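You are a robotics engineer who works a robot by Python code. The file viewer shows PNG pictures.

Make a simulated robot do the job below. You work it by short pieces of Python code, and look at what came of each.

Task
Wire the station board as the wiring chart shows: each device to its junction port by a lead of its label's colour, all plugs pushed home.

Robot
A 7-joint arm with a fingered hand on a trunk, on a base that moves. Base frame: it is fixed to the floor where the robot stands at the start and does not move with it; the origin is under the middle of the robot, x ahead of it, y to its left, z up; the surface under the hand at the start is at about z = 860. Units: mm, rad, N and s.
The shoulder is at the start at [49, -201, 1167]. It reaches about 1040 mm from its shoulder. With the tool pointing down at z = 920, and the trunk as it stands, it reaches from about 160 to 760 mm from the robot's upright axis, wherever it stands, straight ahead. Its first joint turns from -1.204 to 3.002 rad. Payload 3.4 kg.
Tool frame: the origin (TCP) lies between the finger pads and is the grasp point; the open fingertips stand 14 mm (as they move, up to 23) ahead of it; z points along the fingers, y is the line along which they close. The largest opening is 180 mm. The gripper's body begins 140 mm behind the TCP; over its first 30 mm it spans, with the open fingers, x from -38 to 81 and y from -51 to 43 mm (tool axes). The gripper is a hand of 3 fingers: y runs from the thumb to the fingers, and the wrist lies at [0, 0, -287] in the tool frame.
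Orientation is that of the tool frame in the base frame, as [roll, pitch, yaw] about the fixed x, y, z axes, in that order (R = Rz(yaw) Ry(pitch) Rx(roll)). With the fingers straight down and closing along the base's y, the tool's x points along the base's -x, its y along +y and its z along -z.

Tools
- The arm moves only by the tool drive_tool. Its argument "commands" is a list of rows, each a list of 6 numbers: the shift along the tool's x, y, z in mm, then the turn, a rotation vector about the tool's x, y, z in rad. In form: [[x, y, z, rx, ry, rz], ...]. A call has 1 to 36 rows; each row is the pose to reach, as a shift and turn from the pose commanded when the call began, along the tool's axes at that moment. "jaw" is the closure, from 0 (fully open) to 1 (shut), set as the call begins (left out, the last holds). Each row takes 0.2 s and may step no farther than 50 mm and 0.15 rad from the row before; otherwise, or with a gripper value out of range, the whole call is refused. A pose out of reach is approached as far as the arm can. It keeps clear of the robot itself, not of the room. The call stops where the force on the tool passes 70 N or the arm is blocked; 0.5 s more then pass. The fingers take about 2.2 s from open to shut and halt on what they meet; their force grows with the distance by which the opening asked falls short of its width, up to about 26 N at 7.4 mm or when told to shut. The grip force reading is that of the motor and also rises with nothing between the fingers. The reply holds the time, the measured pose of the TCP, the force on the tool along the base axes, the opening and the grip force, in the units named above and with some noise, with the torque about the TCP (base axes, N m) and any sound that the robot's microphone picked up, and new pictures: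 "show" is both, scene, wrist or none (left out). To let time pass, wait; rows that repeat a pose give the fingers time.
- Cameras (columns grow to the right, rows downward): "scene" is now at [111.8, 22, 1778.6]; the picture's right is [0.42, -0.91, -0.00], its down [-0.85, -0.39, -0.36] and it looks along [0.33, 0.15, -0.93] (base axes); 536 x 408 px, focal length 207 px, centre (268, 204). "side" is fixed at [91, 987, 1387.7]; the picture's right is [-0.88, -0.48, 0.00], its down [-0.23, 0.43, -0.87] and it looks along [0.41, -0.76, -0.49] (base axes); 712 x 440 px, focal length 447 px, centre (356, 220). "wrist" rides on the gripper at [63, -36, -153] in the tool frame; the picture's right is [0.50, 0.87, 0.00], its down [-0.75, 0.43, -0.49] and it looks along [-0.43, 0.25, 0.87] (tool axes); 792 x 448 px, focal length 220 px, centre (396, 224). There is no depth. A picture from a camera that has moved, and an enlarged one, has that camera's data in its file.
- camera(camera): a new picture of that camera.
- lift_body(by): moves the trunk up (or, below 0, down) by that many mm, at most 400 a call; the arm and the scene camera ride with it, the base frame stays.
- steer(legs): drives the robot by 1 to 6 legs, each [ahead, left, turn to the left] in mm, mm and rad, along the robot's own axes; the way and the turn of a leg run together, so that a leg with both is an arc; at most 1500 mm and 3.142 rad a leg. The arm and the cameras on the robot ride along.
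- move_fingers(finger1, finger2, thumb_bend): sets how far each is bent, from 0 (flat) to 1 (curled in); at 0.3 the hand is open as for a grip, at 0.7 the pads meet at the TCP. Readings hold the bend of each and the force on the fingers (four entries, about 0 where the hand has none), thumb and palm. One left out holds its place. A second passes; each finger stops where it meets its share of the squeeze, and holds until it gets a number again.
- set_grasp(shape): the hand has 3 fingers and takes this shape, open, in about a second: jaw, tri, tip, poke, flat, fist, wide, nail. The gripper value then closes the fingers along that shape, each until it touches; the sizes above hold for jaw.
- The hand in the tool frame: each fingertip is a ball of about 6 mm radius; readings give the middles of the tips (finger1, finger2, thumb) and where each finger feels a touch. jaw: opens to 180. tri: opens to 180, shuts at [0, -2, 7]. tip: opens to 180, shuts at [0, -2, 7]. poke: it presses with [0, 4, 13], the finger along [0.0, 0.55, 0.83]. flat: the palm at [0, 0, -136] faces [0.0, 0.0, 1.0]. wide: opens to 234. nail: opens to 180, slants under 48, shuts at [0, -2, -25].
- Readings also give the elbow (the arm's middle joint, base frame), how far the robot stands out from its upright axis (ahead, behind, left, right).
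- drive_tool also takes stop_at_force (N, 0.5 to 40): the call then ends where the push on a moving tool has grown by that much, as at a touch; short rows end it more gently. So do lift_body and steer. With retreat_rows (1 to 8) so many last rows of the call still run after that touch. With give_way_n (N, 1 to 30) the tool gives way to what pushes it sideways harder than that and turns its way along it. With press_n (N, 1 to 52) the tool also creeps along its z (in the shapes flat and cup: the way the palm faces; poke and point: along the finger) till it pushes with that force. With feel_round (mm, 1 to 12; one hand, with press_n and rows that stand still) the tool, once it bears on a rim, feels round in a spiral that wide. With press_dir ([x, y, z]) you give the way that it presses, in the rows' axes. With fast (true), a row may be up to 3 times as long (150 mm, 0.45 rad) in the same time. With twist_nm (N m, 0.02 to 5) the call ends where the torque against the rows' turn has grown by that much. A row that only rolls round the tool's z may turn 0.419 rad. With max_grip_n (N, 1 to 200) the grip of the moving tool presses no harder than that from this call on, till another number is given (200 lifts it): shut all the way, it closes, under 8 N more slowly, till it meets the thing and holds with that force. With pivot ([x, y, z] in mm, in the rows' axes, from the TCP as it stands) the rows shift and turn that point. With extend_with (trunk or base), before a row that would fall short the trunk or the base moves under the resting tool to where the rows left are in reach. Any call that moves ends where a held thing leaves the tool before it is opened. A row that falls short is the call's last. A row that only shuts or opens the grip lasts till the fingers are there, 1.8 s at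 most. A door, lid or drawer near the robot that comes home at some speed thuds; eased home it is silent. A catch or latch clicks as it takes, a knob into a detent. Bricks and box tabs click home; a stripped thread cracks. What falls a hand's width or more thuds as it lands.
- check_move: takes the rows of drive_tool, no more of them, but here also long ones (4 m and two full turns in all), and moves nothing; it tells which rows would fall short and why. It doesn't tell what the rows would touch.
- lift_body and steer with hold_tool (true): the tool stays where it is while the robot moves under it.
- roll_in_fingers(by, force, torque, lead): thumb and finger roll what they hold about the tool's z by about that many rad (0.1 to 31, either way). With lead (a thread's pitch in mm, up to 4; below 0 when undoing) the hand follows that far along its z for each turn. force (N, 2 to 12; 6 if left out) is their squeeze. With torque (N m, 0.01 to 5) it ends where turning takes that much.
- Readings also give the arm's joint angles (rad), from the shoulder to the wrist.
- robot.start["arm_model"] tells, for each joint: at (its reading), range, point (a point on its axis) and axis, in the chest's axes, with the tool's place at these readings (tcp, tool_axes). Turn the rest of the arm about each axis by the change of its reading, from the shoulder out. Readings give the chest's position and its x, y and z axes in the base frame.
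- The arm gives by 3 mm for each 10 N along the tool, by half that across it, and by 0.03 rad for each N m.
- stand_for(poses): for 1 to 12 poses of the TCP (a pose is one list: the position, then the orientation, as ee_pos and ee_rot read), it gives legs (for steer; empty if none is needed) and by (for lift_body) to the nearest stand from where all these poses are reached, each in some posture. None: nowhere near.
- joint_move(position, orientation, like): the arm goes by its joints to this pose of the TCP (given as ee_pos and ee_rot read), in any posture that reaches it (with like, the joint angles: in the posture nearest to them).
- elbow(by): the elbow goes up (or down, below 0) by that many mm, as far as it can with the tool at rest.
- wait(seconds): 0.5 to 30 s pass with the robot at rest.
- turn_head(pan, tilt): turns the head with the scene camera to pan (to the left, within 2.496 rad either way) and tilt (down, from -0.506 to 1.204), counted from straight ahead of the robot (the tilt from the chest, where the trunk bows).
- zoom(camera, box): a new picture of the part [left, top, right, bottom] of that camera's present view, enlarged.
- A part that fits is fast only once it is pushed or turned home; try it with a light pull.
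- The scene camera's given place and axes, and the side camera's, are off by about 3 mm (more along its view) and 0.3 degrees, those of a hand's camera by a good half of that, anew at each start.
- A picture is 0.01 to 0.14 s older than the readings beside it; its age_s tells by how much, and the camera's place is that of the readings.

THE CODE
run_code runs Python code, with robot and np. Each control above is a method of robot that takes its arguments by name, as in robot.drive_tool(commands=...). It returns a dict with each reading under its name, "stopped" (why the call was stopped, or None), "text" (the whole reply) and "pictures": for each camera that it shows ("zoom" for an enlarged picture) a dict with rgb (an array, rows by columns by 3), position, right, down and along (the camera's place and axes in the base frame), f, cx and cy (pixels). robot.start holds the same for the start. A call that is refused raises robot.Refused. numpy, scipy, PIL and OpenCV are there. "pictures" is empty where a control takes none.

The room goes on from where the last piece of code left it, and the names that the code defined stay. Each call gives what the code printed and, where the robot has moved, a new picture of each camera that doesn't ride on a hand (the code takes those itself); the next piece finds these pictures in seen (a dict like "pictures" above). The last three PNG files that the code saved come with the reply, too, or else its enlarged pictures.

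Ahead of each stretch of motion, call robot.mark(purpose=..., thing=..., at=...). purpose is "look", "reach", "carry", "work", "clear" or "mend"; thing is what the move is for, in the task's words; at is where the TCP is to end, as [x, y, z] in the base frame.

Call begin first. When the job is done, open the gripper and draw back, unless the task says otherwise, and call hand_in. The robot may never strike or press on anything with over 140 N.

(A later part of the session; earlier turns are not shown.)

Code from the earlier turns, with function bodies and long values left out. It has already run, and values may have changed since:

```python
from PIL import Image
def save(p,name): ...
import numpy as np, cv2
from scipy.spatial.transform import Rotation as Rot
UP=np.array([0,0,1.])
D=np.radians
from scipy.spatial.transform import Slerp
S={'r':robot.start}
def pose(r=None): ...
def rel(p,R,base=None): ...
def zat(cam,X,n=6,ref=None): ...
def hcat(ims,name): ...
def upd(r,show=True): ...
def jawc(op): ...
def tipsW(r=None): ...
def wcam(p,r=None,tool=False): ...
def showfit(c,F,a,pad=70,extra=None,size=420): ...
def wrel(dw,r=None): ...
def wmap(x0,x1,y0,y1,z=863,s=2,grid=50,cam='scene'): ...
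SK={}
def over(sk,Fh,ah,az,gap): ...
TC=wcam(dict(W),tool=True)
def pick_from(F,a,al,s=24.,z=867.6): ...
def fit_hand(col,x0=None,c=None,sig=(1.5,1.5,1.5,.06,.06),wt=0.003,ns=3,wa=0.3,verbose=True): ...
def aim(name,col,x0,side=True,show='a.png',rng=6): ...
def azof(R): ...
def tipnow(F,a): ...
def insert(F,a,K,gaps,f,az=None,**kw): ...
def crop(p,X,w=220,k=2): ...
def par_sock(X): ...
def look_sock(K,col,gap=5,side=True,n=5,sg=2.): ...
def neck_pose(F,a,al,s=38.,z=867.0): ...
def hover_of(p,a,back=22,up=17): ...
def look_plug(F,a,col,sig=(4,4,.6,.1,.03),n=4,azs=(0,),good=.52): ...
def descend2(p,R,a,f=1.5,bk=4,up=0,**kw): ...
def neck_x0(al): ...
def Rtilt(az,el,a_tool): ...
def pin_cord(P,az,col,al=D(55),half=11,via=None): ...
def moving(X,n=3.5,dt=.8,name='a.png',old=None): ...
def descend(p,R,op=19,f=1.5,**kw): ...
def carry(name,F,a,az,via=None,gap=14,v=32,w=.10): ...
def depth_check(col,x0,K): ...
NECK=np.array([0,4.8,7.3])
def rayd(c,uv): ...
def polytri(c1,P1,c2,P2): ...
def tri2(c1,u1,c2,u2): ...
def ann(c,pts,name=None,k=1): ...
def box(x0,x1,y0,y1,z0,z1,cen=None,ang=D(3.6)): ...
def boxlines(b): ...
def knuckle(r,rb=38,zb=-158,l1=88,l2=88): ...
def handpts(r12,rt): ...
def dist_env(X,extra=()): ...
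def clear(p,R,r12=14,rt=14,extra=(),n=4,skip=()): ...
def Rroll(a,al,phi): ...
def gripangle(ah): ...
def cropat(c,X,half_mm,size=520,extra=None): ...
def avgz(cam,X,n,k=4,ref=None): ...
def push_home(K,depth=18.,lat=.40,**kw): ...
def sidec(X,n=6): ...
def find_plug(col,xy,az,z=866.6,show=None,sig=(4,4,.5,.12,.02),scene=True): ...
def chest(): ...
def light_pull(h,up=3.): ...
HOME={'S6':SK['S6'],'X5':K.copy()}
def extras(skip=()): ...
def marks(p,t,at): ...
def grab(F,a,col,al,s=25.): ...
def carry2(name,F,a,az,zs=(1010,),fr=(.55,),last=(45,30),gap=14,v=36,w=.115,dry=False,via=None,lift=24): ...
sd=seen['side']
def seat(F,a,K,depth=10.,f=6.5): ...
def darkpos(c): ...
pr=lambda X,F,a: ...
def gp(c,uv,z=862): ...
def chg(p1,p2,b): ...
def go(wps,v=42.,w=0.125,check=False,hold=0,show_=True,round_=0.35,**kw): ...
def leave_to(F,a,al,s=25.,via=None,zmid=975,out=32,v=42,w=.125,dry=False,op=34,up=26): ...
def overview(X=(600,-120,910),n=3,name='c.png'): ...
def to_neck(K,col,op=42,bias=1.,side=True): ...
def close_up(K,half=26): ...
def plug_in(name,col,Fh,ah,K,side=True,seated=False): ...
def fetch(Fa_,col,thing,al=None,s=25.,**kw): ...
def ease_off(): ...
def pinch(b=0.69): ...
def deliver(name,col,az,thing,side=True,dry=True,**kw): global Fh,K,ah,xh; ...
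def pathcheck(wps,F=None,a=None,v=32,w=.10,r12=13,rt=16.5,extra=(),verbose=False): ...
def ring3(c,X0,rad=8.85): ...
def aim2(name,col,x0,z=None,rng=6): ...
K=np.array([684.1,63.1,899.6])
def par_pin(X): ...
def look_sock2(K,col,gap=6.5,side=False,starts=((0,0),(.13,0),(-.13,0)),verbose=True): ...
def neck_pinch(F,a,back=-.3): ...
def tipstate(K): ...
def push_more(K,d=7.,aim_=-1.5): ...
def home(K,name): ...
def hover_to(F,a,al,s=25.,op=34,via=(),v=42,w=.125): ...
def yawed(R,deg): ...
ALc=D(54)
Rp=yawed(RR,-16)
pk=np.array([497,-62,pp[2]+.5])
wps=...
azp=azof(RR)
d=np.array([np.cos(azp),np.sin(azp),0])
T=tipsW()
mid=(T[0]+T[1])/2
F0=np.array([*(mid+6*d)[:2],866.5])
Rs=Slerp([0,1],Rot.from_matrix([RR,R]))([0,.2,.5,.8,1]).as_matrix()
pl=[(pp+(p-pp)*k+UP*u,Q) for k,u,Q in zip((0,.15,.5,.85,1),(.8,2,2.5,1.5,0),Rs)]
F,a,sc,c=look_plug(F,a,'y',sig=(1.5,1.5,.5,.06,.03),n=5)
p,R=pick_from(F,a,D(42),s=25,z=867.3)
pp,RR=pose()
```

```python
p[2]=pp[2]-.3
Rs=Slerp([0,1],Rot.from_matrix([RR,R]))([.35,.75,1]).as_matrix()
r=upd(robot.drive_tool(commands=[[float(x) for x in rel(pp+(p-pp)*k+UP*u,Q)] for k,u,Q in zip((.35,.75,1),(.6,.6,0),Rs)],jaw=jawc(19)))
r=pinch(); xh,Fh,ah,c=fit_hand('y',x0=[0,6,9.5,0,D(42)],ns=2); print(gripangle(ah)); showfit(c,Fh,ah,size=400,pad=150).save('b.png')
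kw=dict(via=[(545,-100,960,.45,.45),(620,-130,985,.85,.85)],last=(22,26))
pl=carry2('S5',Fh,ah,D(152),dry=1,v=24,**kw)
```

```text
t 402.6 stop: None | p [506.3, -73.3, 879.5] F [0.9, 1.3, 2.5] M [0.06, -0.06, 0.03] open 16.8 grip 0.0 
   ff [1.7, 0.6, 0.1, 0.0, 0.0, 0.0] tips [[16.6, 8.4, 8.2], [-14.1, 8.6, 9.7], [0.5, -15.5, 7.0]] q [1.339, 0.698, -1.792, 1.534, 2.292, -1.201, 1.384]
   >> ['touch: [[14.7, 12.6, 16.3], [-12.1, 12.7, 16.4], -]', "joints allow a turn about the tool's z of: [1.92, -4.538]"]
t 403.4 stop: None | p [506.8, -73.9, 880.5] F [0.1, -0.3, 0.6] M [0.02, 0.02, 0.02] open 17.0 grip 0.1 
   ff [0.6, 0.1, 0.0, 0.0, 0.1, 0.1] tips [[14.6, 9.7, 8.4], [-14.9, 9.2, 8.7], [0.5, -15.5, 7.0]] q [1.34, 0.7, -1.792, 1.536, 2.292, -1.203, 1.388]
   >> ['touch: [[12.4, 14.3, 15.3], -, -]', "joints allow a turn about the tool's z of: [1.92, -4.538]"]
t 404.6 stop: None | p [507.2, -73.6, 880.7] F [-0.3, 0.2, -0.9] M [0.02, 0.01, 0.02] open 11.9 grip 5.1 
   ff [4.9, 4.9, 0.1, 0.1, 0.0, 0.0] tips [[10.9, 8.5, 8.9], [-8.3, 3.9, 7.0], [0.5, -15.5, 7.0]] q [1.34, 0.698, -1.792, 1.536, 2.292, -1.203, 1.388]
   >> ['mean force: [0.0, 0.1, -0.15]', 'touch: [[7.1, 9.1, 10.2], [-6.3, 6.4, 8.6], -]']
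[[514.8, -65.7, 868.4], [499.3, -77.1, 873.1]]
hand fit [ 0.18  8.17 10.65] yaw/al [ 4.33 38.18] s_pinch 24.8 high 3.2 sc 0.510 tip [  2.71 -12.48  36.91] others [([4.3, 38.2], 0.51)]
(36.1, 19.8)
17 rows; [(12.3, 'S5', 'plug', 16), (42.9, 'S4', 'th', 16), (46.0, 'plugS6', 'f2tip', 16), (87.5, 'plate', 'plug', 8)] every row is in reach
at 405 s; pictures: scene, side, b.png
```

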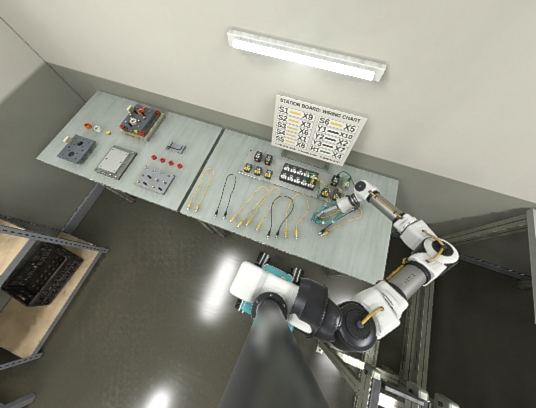

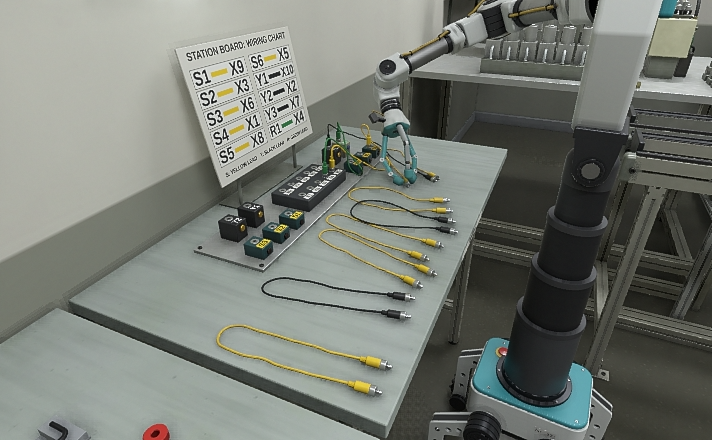

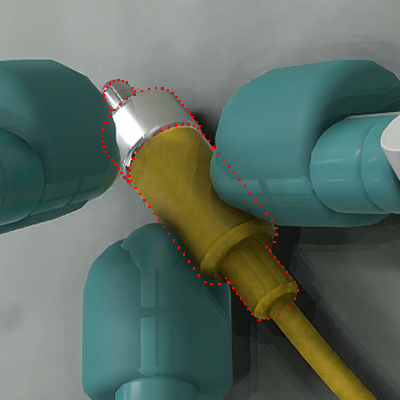

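```python
marks('mend','yellow lead, first plug',pose()[0]-UP*2.5)
r=upd(robot.drive_tool(commands=[wrel([0,0,0]),wrel([0,0,-1.4]),wrel([0,0,-2.8])],jaw=jawc(20)))
print(tipsW().round(1))
F,a,sc,c=look_plug(F,a,'y',sig=(1.5,1.5,.5,.06,.03),n=5); pp,RR=pose(); print('s25 in tool',RR.T@(F+25*a-pp),RR.T@a)
r=upd(robot.move_fingers(finger1=.69,finger2=.69)); print(tipsW().round(1))
xh,Fh,ah,c=fit_hand('y',x0=[0,6,9.5,0,D(42)],ns=2); print(gripangle(ah)); showfit(c,Fh,ah,size=400,pad=150).save('b.png')
```

```text
t 406.4 stop: None | p [507.7, -74.4, 878.3] F [0.3, 0.5, 0.2] M [0.0, 0.01, 0.01] open 20.6 grip 0.1 
   ff [0.2, 0.0, 0.1, 0.0, 0.1, 0.0] tips [[13.6, 7.9, 7.3], [-15.3, 7.6, 7.3], [0.5, -15.5, 7.0]] q [1.335, 0.696, -1.792, 1.531, 2.29, -1.201, 1.384]
   >> ["joints allow a turn about the tool's z of: [1.92, -4.538]"]
[[517.8 -65.3 867.6]
 [496.  -84.3 867.7]
 [497.7 -62.4 885.1]]
plug mid [500.4  -66.76 865.84] az/el [128.64 359.08] sc 0.56 1
s25 in tool [-0.88  8.31  9.61] [-0.05  0.68 -0.73]
t 407.4 stop: None | p [507.8, -74.4, 878.1] F [-0.2, 0.5, 0.2] M [0.01, 0.0, -0.04] open 9.0 grip 5.3 
   ff [5.6, 5.7, 0.0, 0.0, 0.0, 0.0] tips [[11.0, 5.2, 7.8], [-10.6, 6.1, 7.9], [0.5, -15.5, 7.0]] q [1.335, 0.695, -1.792, 1.531, 2.29, -1.201, 1.384]
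   >> ['mean force: [-0.05, 0.14, 0.11]', 'touch: [[7.1, 4.8, 8.5], [-7.3, 6.1, 7.5], -]']
[[514.5 -65.4 869. ]
 [498.7 -80.1 868.3]
 [497.8 -62.4 884.9]]
hand fit [-0.26  4.49 10.12] yaw/al [-1.56 37.92] s_pinch 26.5 high 0.5 sc 0.476 tip [ -1.17 -16.09  36.54] others [([-1.3, 38.7], 0.468)]
(-1.0, 21.6)
at 407 s; pictures: scene, side, b.png
```

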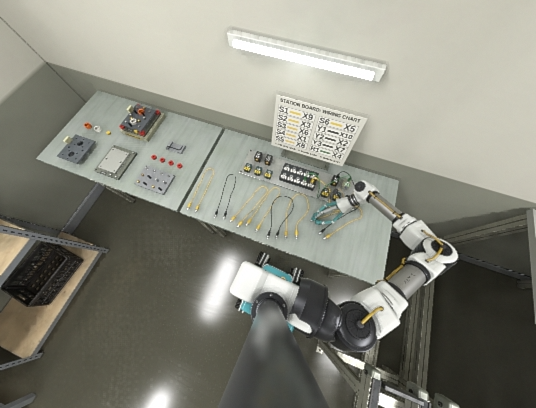

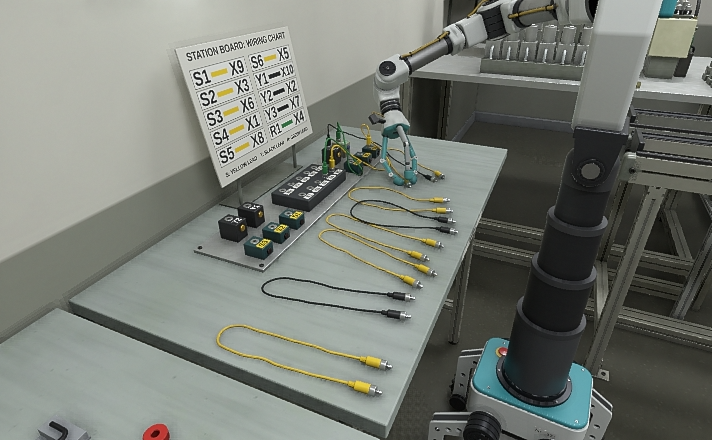

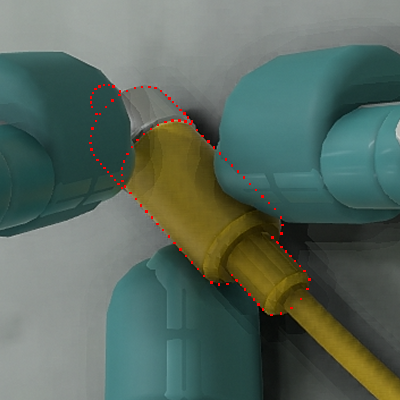

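```python
def deliver(name,col,az,thing,dry=True,z=None,**kw):
    global xh,Fh,ah,K
    if dry:
        p,R=over(SK[name],Fh,ah,D(az),14); print('end clearance',clear(p,R,13,16,extra=extras(),n=3))
        pl=carry2(name,Fh,ah,D(az),dry=1,**kw)
        if not S['reach'].startswith('every'): return False
    marks('carry',thing+' to '+name,over(SK[name],Fh,ah,D(az),0)[0])
    r=carry2(name,Fh,ah,D(az),**kw); ga=gripangle(ah); print('grip',ga)
    if ga is None: print('LOST'); return False
    xh,Fh,ah,K=aim2(name,col,xh,z=z); return True
ok=deliver('S5','y',152,'yellow lead plug',dry=False,v=24,**kw)
pc=overview((600,-140,910),n=4)
```

```text
t 411.4 stop: None | p [672.8, -126.9, 948.9] F [-0.7, 0.0, -1.1] M [-0.01, 0.01, 0.01] open 9.5 grip 6.1 
   ff [5.7, 5.7, 0.0, 0.0, 0.1, 0.1] tips [[11.2, 6.3, 9.2], [-10.8, 7.3, 9.0], [0.5, -15.5, 7.0]] q [1.609, 0.52, -2.19, 2.063, 0.7, -1.415, 2.309]
   >> ['touch: [[5.7, 6.2, 9.5], [-6.2, 5.9, 9.7], -]', "joints allow a turn about the tool's z of: [2.443, -5.585]"]
grip (-3.2, 22.0)
hand fit [([-0.6, 5.6, 11.0], [-2.0, 37.8], [-1.8, -14.9, 37.5], 0.536), ([-0.6, 5.6, 11.0], [-2.0, 37.8], [-1.8, -14.9, 37.5], 0.536)]
ring [ 682.6 -132.1  895.8] 0.85 refined [ 682.6 -132.1  895.8] radius 8.85 n 0 -> dz 0.0
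tip-socket [-0.14 -0.69 14.35] axis [0.   0.01 1.  ]
at 413 s; pictures: scene, side, a.png, c.png
```

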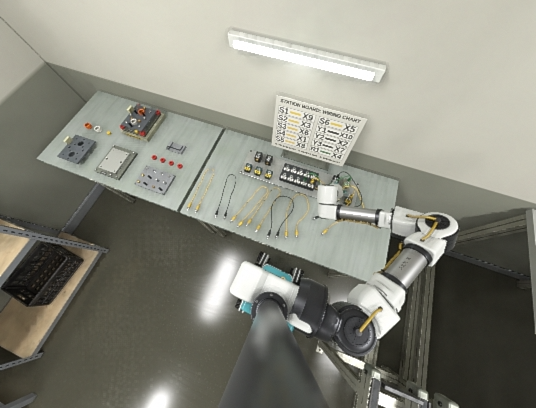

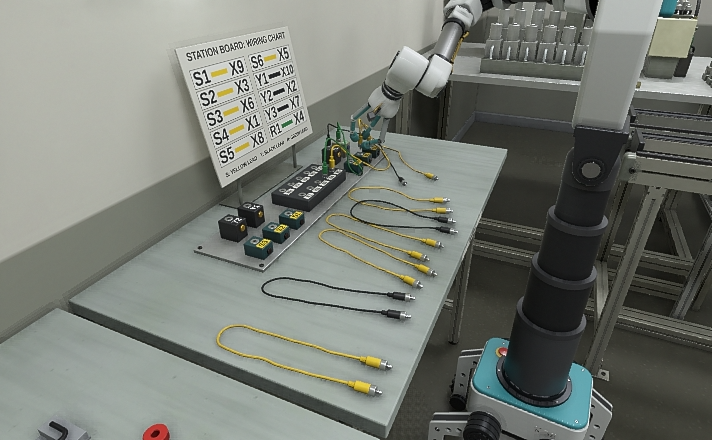

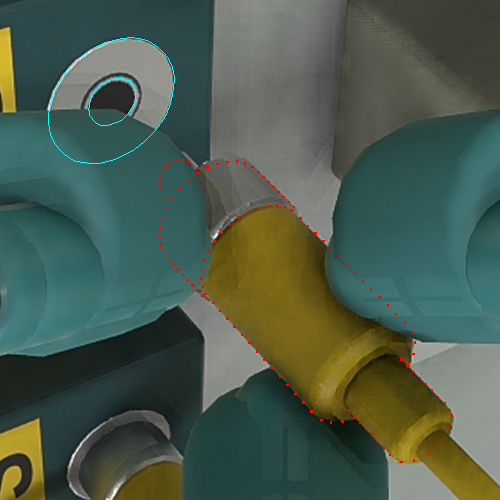

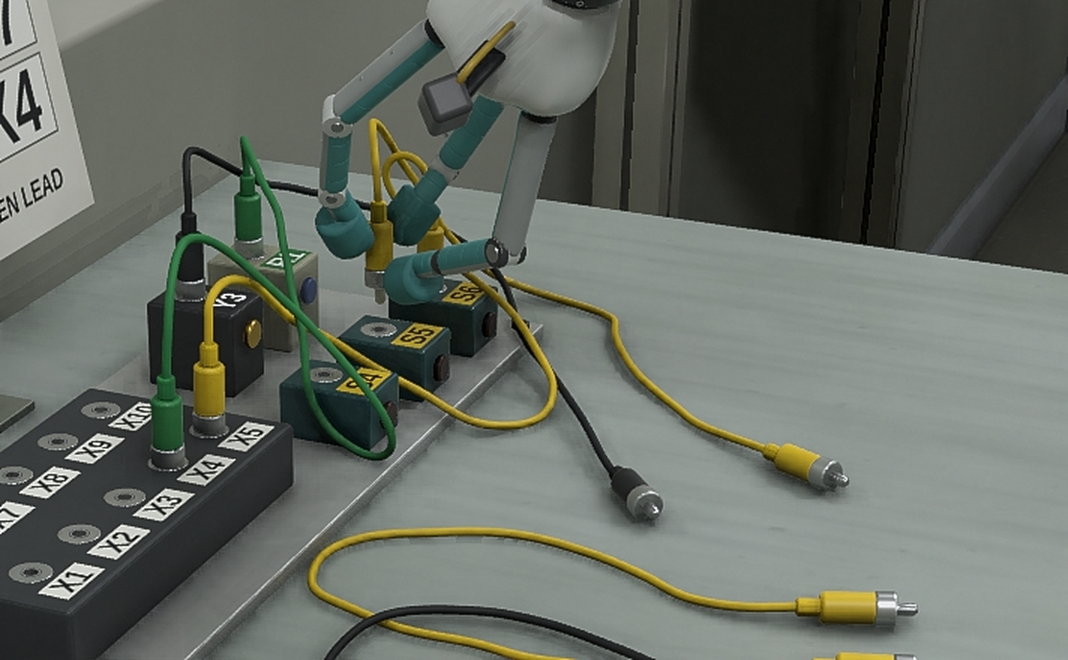

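```python
pp,RR=pose()
cw=wcam(zat('wrist',RR.T@(np.array([680,-190,930])-pp),2,ref=TC)); Image.fromarray(cw['rgb']).resize((1386,784),Image.LANCZOS).save('a.png')
cs=zat('side',[660,-190,930],6,ref=sd); Image.fromarray(cs['rgb']).resize((1424,880),Image.LANCZOS).save('b.png')
c2=zat('scene',[690,-220,900],5); Image.fromarray(c2['rgb']).resize((1072,816),Image.LANCZOS).save('c.png')
```

```text
at 416 s; pictures: a.png, b.png, c.png
```

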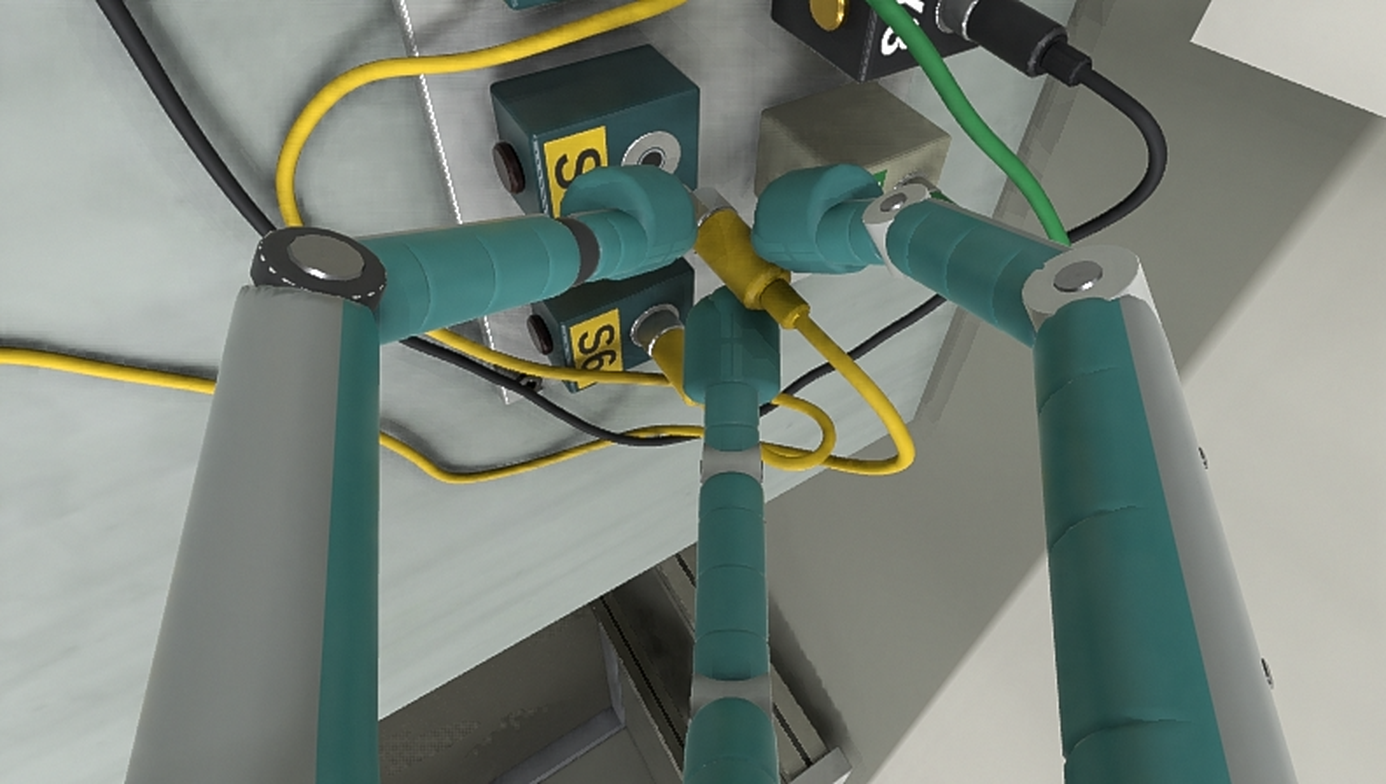

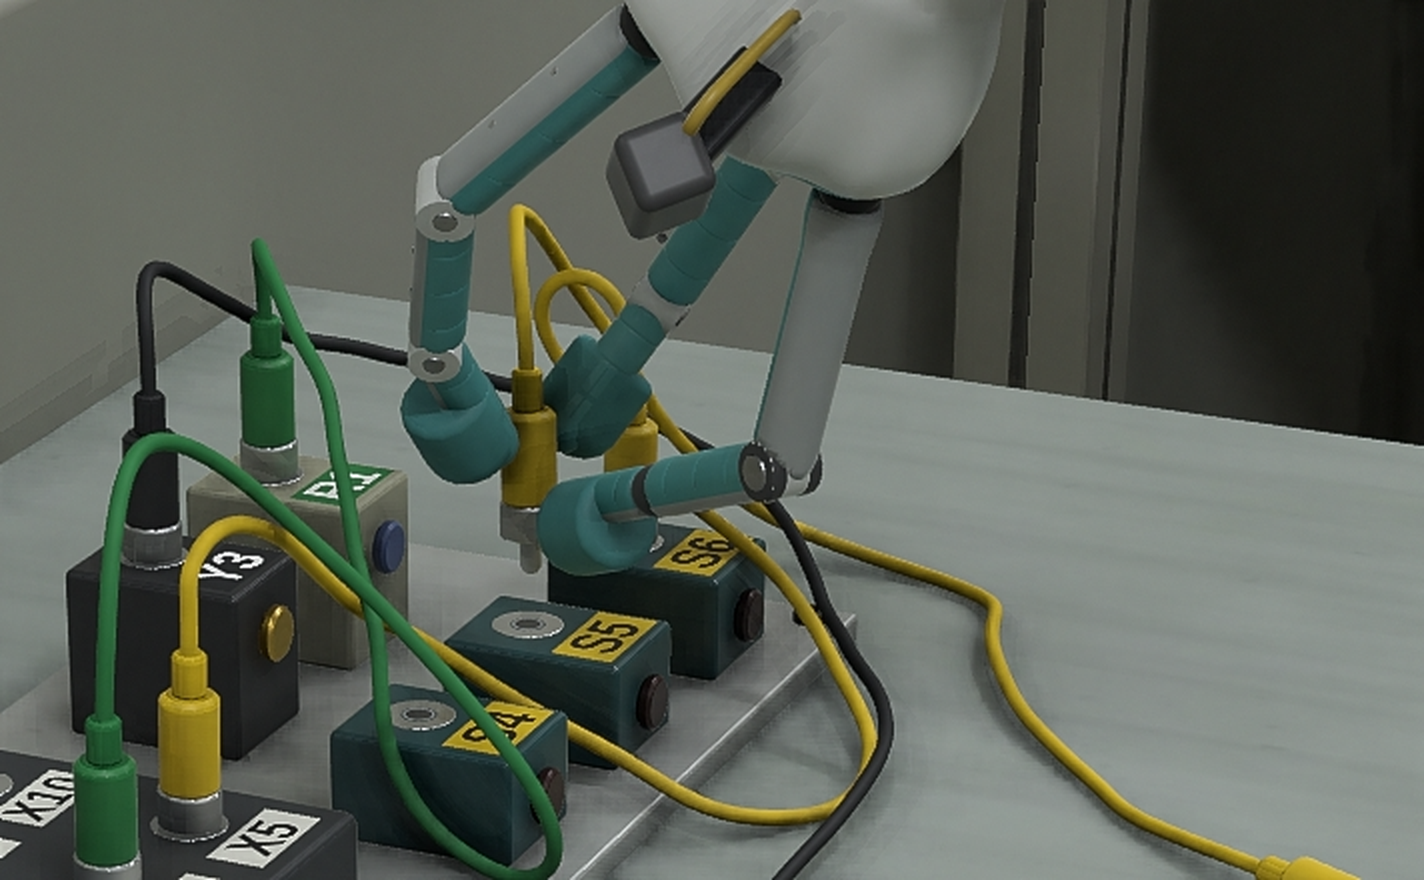

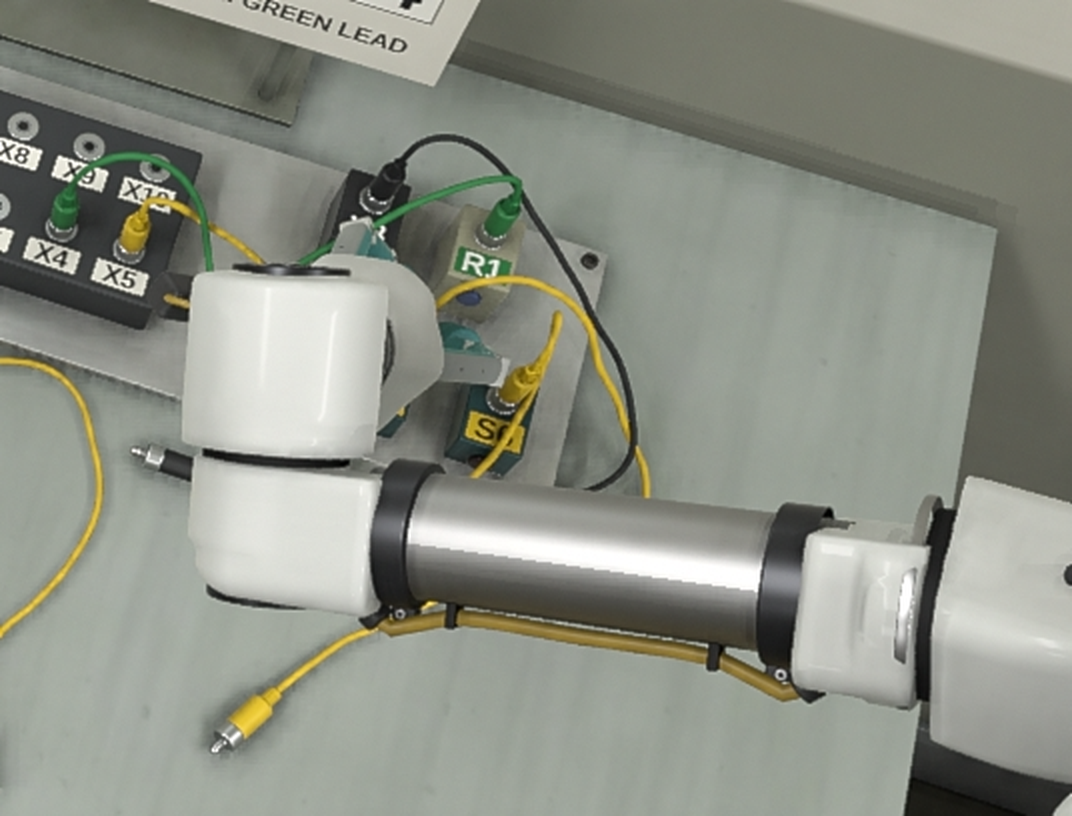

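```python
def to_neck(K,col,op=42,bias=0.,side=True):
    pp,RR=pose(); h=-RR[:,1].copy(); h[2]=0; h/=np.linalg.norm(h); u=.6*max(S['r']['force'][2],0.)
    tg=K+UP*44.3-h*bias-RR@NECK; dl=tg-pp+UP*u; z=dl[2]
    r=upd(robot.drive_tool(commands=[wrel([0,0,2.5]),wrel([0,0,min(6.5,z*.4)]),wrel(dl*[.4,.4,.65]),wrel(dl*[.85,.85,.92]),wrel(dl)],jaw=jawc(op)))
    F,a,ims=look_sock2(K,col,side=side); pp,RR=pose(); e=RR.T@(F+38*a-pp)-NECK; print('neck error (tool)',e,'world',RR@e)
    return F,a,ims
def plug_in(name,col,Fh,ah,K,side=True,seated=False):
    ims=[]
    if not seated:
        r=seat(Fh,ah,K,depth=9.5,f=8); ga=gripangle(ah)
        F,a,im0=look_sock2(K,col,gap=7.5,side=side,starts=((0,0),)); e=F-K; print('grip',ga)
        if not((r['force'][2]>2.5 or r['stopped']) and e[2]<8.5 and np.hypot(*e[:2])<1.8):
            hcat(im0+close_up(K,20),'a.png'); print('NOT SEATED?'); return False
    marks('reach','neck of the plug in '+name,K+UP*44.8-pose()[1]@NECK)
    F,a,ims=to_neck(K,col,side=side)
    if not(3.5<(F-K)[2]<9.3 and np.hypot(*a[:2])<.24 and np.hypot(*(F-K)[:2])<3):
        hcat(ims+close_up(K),'a.png'); print('CHECK PLUG'); return False
    r=neck_pinch(F,a); T=np.array(r['fingertips'])
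    if not(min(r['finger forces'][:2])>1 and 14<T[0,0]-T[1,0]<21):
        hcat(ims+close_up(K),'a.png'); print('CHECK PINCH'); return False
    sn=home(K,name); hcat(ims+close_up(K),'a.png'); return sn
ok=plug_in('S5','y',Fh,ah,K,side=True)
pc=overview((560,-100,910))
```

```text
t 421.1 stop: None | p [674.7, -125.1, 927.0] F [0.0, -0.7, 6.3] M [-0.08, -0.05, -0.01] open 11.8 grip 6.9 
   ff [6.3, 6.7, 0.0, 0.0, 0.1, 0.2] tips [[10.8, 7.7, 8.2], [-10.9, 10.1, 8.8], [0.5, -15.5, 7.0]] q [1.524, 0.532, -2.15, 2.032, 0.634, -1.429, 2.297]
   >> ['touch: [[6.9, 9.1, 8.2], [-6.8, 7.4, 10.0], -]', "joints allow a turn about the tool's z of: [2.443, -5.585]"]
tip-socket (rigid) [ 2.11  1.47 -7.51]
  off [1.6 0.8] gap 5.8 tilt [2.8 1.9] neck-K [ 3.7  2.3 43.8] sc 1.094
grip (-2.1, 21.8)
NOT SEATED?
at 421 s; pictures: scene, side, a.png, c.png
```

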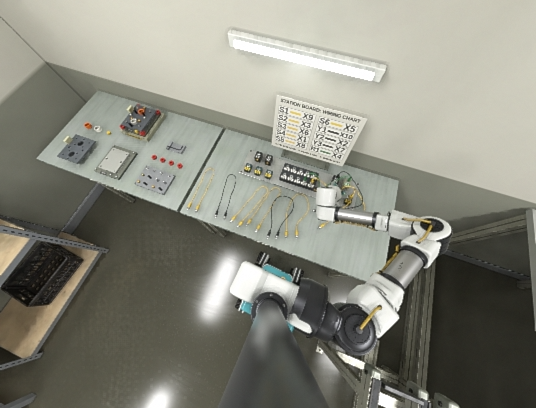

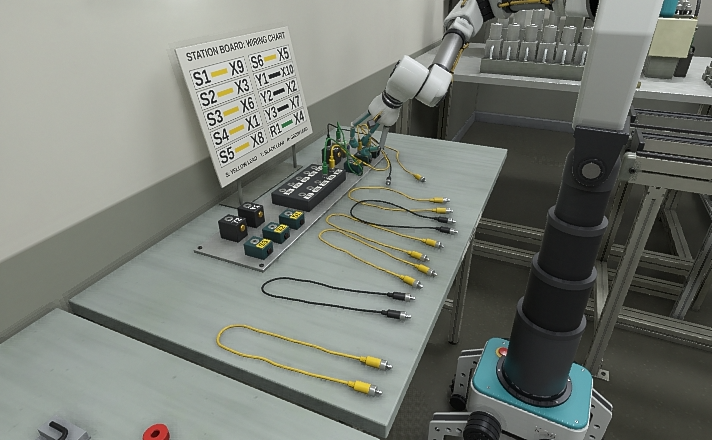

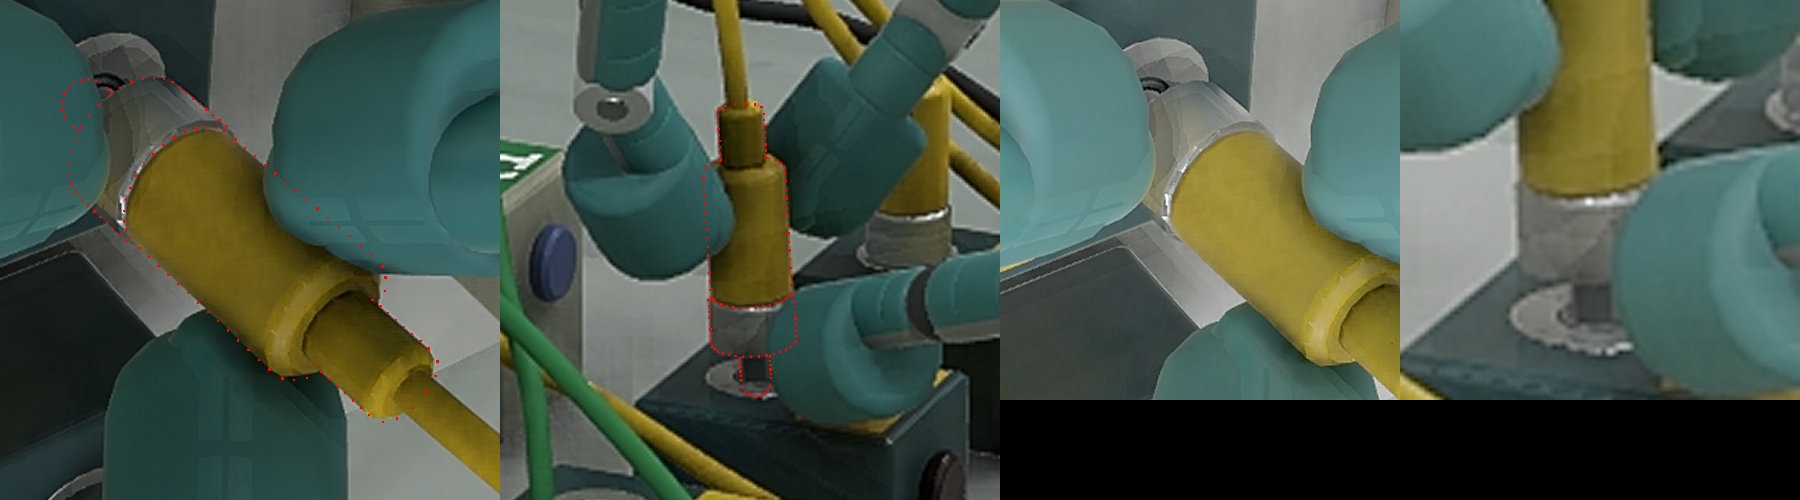

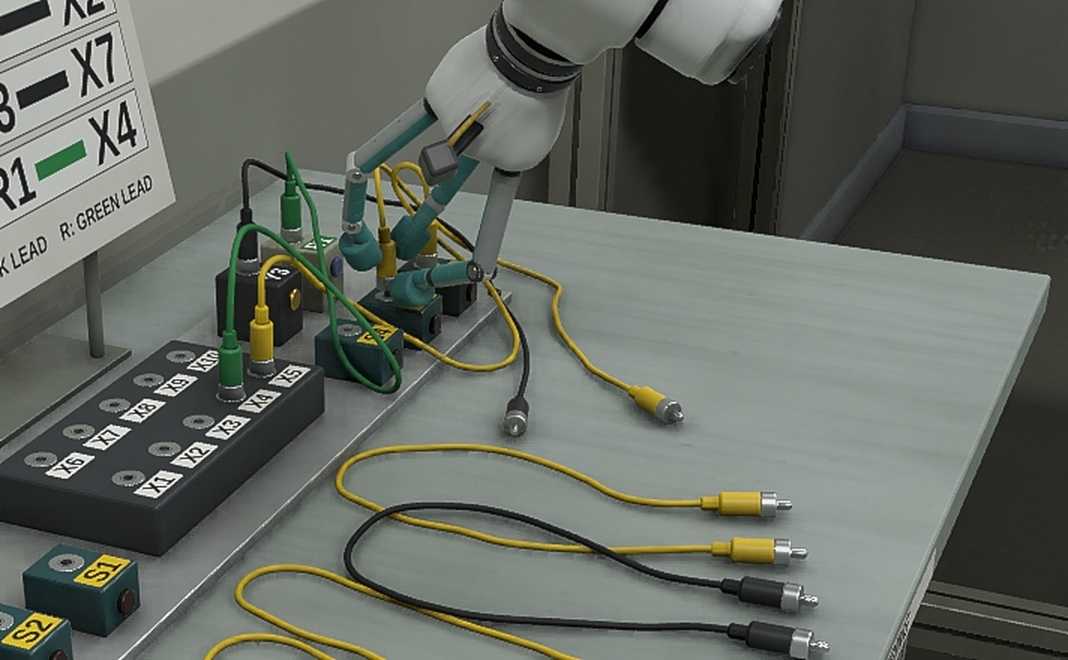

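```python
K=K+[1.2,.6,0]
ok=plug_in('S5','y',Fh,ah,K,side=True,seated=True)
pc=overview((560,-100,910))
```

```text
t 422.8 stop: None | p [674.7, -128.9, 943.7] F [-0.5, 0.3, 0.1] M [-0.02, -0.03, 0.01] open 42.1 grip 0.0 
   ff [0.1, 0.1, 0.1, 0.1, 0.0, 0.1] tips [[22.4, 13.4, 6.8], [-24.4, 13.3, 7.8], [-0.2, -27.4, 8.0]] q [1.546, 0.553, -2.128, 2.058, 0.661, -1.442, 2.271]
   >> ["joints allow a turn about the tool's z of: [2.443, -5.585]"]
  off [-0.4 -1. ] gap 5.5 tilt [3.2 0.4] neck-K [ 2.  -0.7 43.5] sc 1.272
  off [-0.3 -1. ] gap 5.4 tilt [3.4 0.1] neck-K [ 2.2 -1.  43.3] sc 1.271
  off [-0.4 -1. ] gap 5.4 tilt [3.4 0.1] neck-K [ 2.2 -0.9 43.3] sc 1.271
neck error (tool) [2.04 1.43 3.23] world [ 3.73  0.43 -1.6 ]
t 423.5 stop: None | p [677.2, -126.7, 942.0] F [0.2, -0.3, 0.2] M [0.0, -0.02, 0.02] open 42.1 grip 0.0 
   ff [0.1, 0.0, 0.0, 0.1, 0.0, 0.1] tips [[22.4, 13.4, 6.8], [-24.4, 13.3, 7.8], [-0.2, -27.4, 8.0]] q [1.543, 0.548, -2.126, 2.046, 0.661, -1.436, 2.267]
   >> ["joints allow a turn about the tool's z of: [2.443, -5.585]"]
t 424.9 stop: None | p [677.3, -126.7, 942.3] F [-0.2, -0.1, 2.2] M [-0.01, -0.03, 0.01] open 17.9 grip 1.9 
   ff [2.4, 2.4, 0.0, 0.0, 0.1, 0.0] tips [[8.6, 3.4, 7.6], [-8.9, 4.0, 7.0], [-0.2, -27.4, 8.0]] q [1.543, 0.548, -2.126, 2.046, 0.66, -1.436, 2.265]
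   >> ['mean force: [0.02, 0.02, 0.25]', 'touch: [[4.3, 3.7, 7.1], [-3.7, 4.3, 7.3], -]']
mid-neck [-1.94  2.06 -0.17] angle (1.9, 17.5)
   neck toward thumb 0.6, along x 2.9, height 43.0, gap 17.5, Fz 2.2, Fh 0.1, angle (1.9, 17.5)
t 426.1 stop: None | p [676.0, -127.6, 937.3] F [-0.3, -0.6, 7.2] M [-0.05, -0.04, -0.03] open 19.1 grip 7.3 
   ff [7.3, 7.5, 0.0, 0.0, 0.0, 0.0] tips [[6.7, 6.0, 7.3], [-6.1, 6.8, 7.0], [-0.2, -27.4, 8.0]] q [1.536, 0.543, -2.143, 2.039, 0.646, -1.428, 2.281]
   >> ['touch: [[3.9, 5.4, 6.5], [-4.5, 6.0, 8.0], -]', "joints allow a turn about the tool's z of: [2.443, -5.585]"]
   neck toward thumb -0.7, along x 1.8, height 39.8, gap 12.8, Fz 7.2, Fh -0.0, angle (-11.8, 12.8)
S5 NO SNAP
at 426 s; pictures: scene, side, a.png, c.png
```

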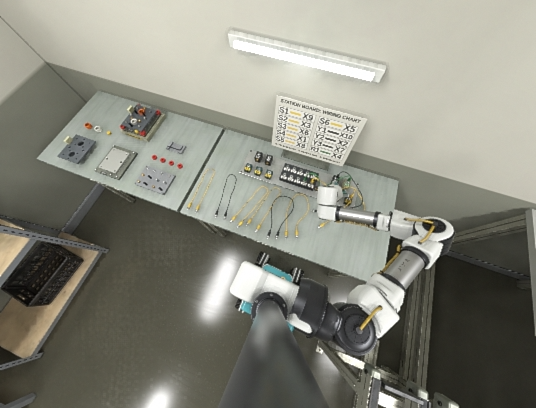

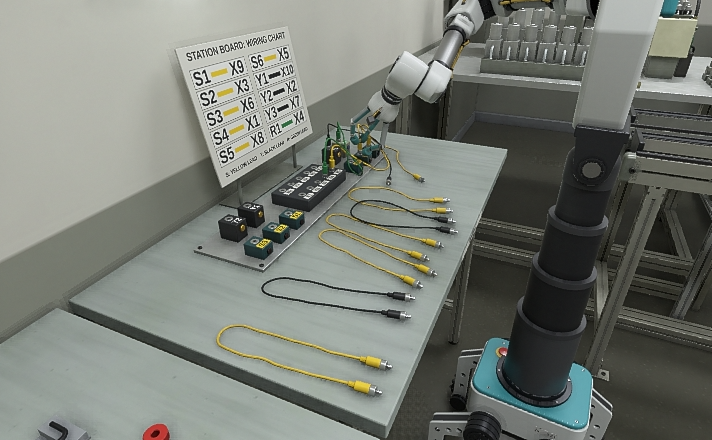

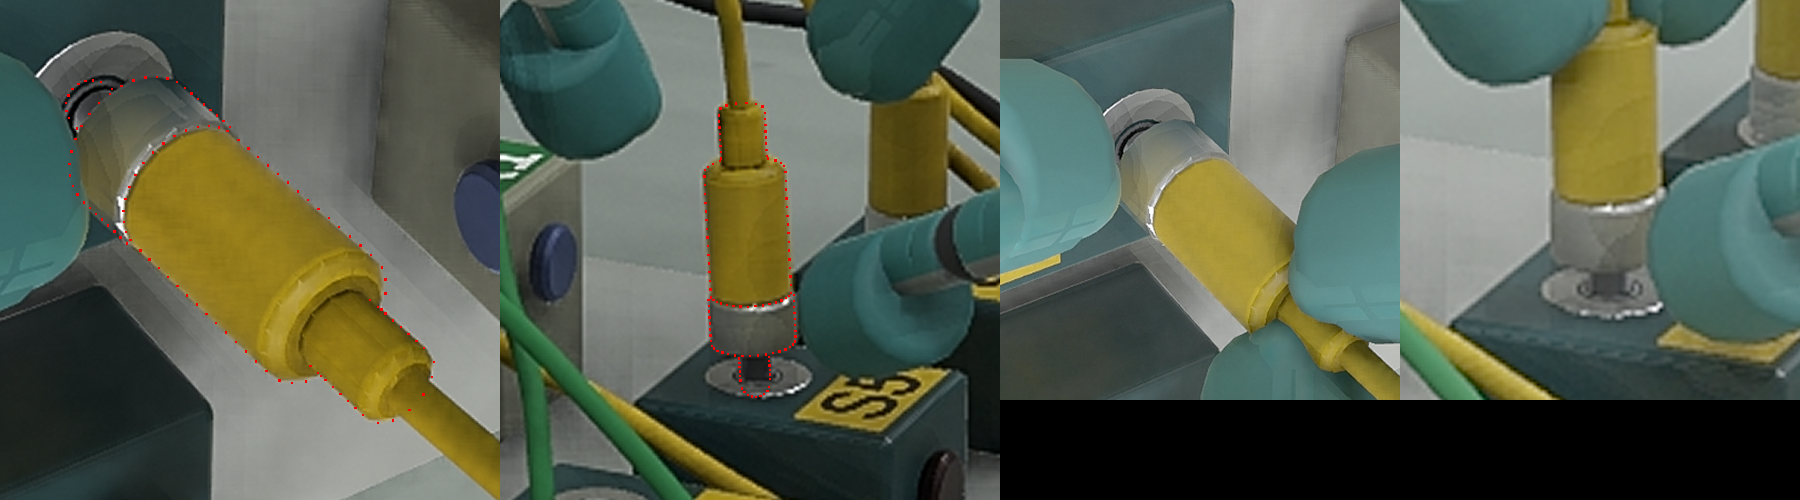

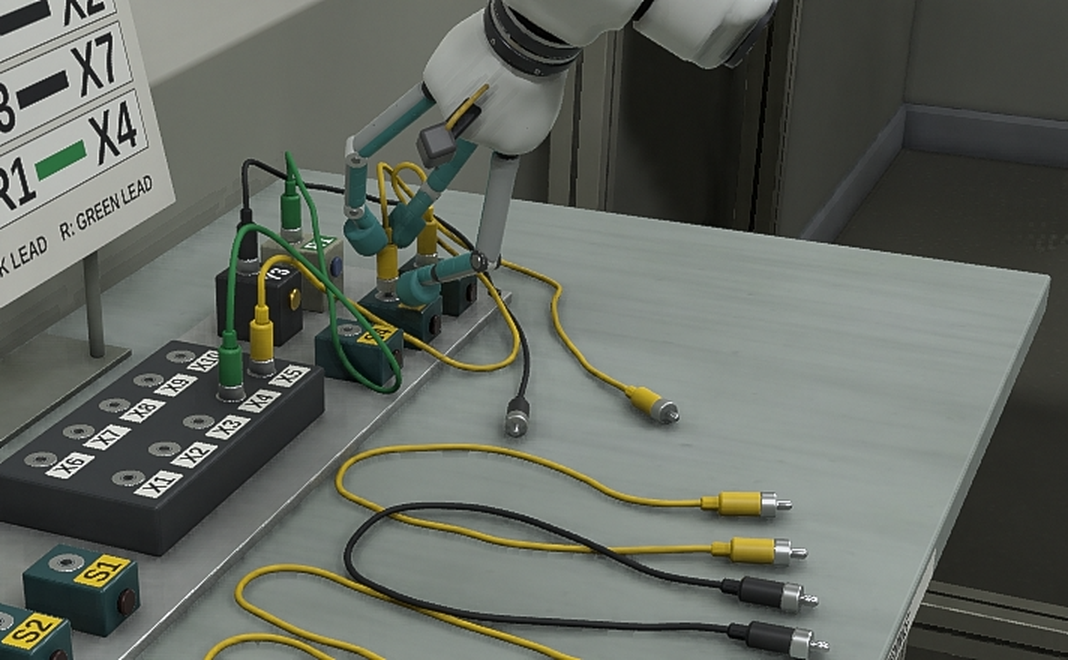

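```python
def onneck():
    t=S['r'].get('touch'); 
    return bool(t and t[0] is not None and t[1] is not None and t[0][0]-t[1][0]>5.8)
def finish(K,name,ds=(8,5.5,4.5)):
    r=S['r']; sn='snap' in r['text']
    for d in ds:
        if sn or not onneck() or r['force'][2]<4 or r['force'][2]>27 or r['finger forces'][4]>2: break
        r=push_more(K,d); sn='snap' in r['text']
    tipstate(K)
    if sn: HOME[name]=K.copy()
    print(name,'SNAP' if sn else 'NO SNAP'); return sn
def home(K,name):
    marks('work','push plug home in '+name,pose()[0]-UP*12)
    m,h,g=tipstate(K); d0=max(m[2]-43.,0); e=-m-h*.3; e[2]=0
    rows=([wrel(e*.5-UP*.5)] if np.linalg.norm(e)>2.5 else [])+[wrel(e-UP*(d0+1.5)),wrel(e-UP*(d0+4)),wrel(e+h*.9-UP*(d0+6.5)),wrel(e+h*1.9-UP*(d0+9)),wrel(e+h*2.9-UP*(d0+11.5))]
    r=upd(robot.drive_tool(commands=rows,stop_at_force=18,max_grip_n=14)); return finish(K,name,(7.5,5.5,4.5))
ok=finish(K,'S5'); hcat(close_up(K),'a.png')
```

```text
neck toward thumb -0.7, along x 1.8, height 39.8, gap 12.8, Fz 7.2, Fh -0.0, angle (-11.8, 12.8)
t 427.7 stop: None | p [672.9, -126.2, 931.1] F [-0.4, 0.6, 11.2] M [-0.05, -0.09, -0.04] open 21.2 grip 9.0 
   ff [8.8, 8.7, 0.1, 0.0, 0.0, 0.0] tips [[7.7, 8.0, 6.6], [-6.5, 9.2, 6.6], [-0.2, -27.4, 8.0]] q [1.522, 0.538, -2.147, 2.032, 0.628, -1.428, 2.29]
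   >> ['touch: [[4.9, 7.5, 8.1], [-4.5, 8.7, 7.7], -]', "joints allow a turn about the tool's z of: [2.443, -5.585]", 'heard: snap']
   neck toward thumb 1.3, along x 1.8, height 35.5, gap 14.2, Fz 11.2, Fh 0.6, angle (11.4, 14.3)
S5 SNAP
at 428 s; pictures: scene, side, a.png
```

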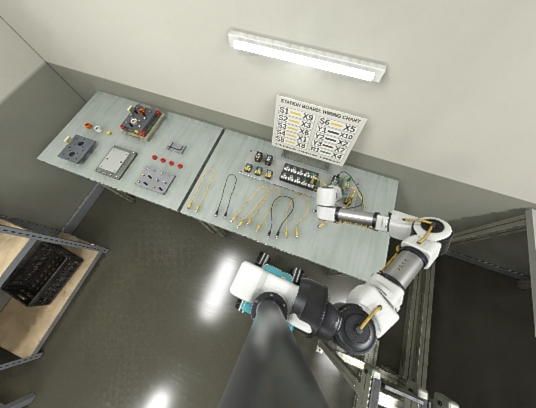

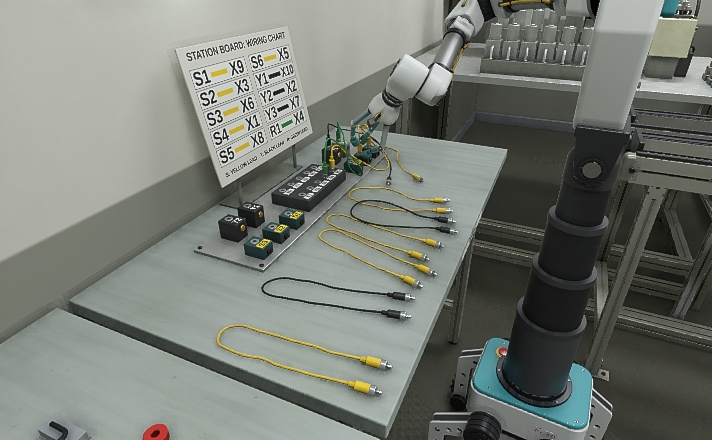

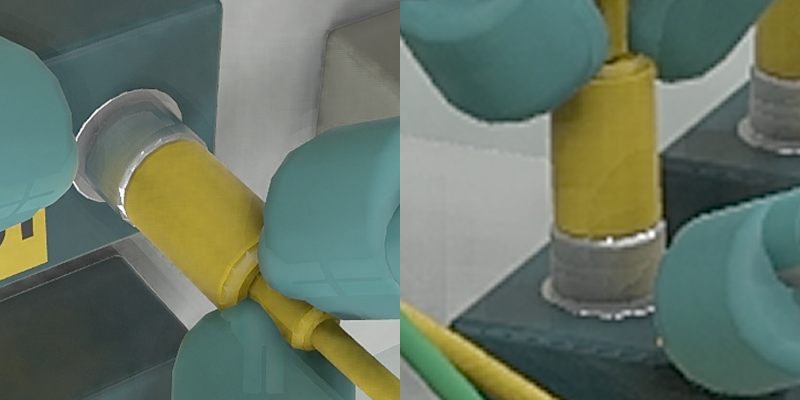

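```python
pp,RR=pose()
cwA=wcam(zat('wrist',RR.T@(np.array([675,-65,925])-pp),2,ref=TC)); save(cwA,'a.png')
csA=zat('side',[680,-50,925],6,ref=sd); Image.fromarray(csA['rgb']).resize((1424,880),Image.LANCZOS).save('b.png')
c2A=zat('scene',[680,-50,925],6); Image.fromarray(c2A['rgb']).resize((1072,816),Image.LANCZOS).save('c.png')
```

```text
at 428 s; pictures: a.png, b.png, c.png
```

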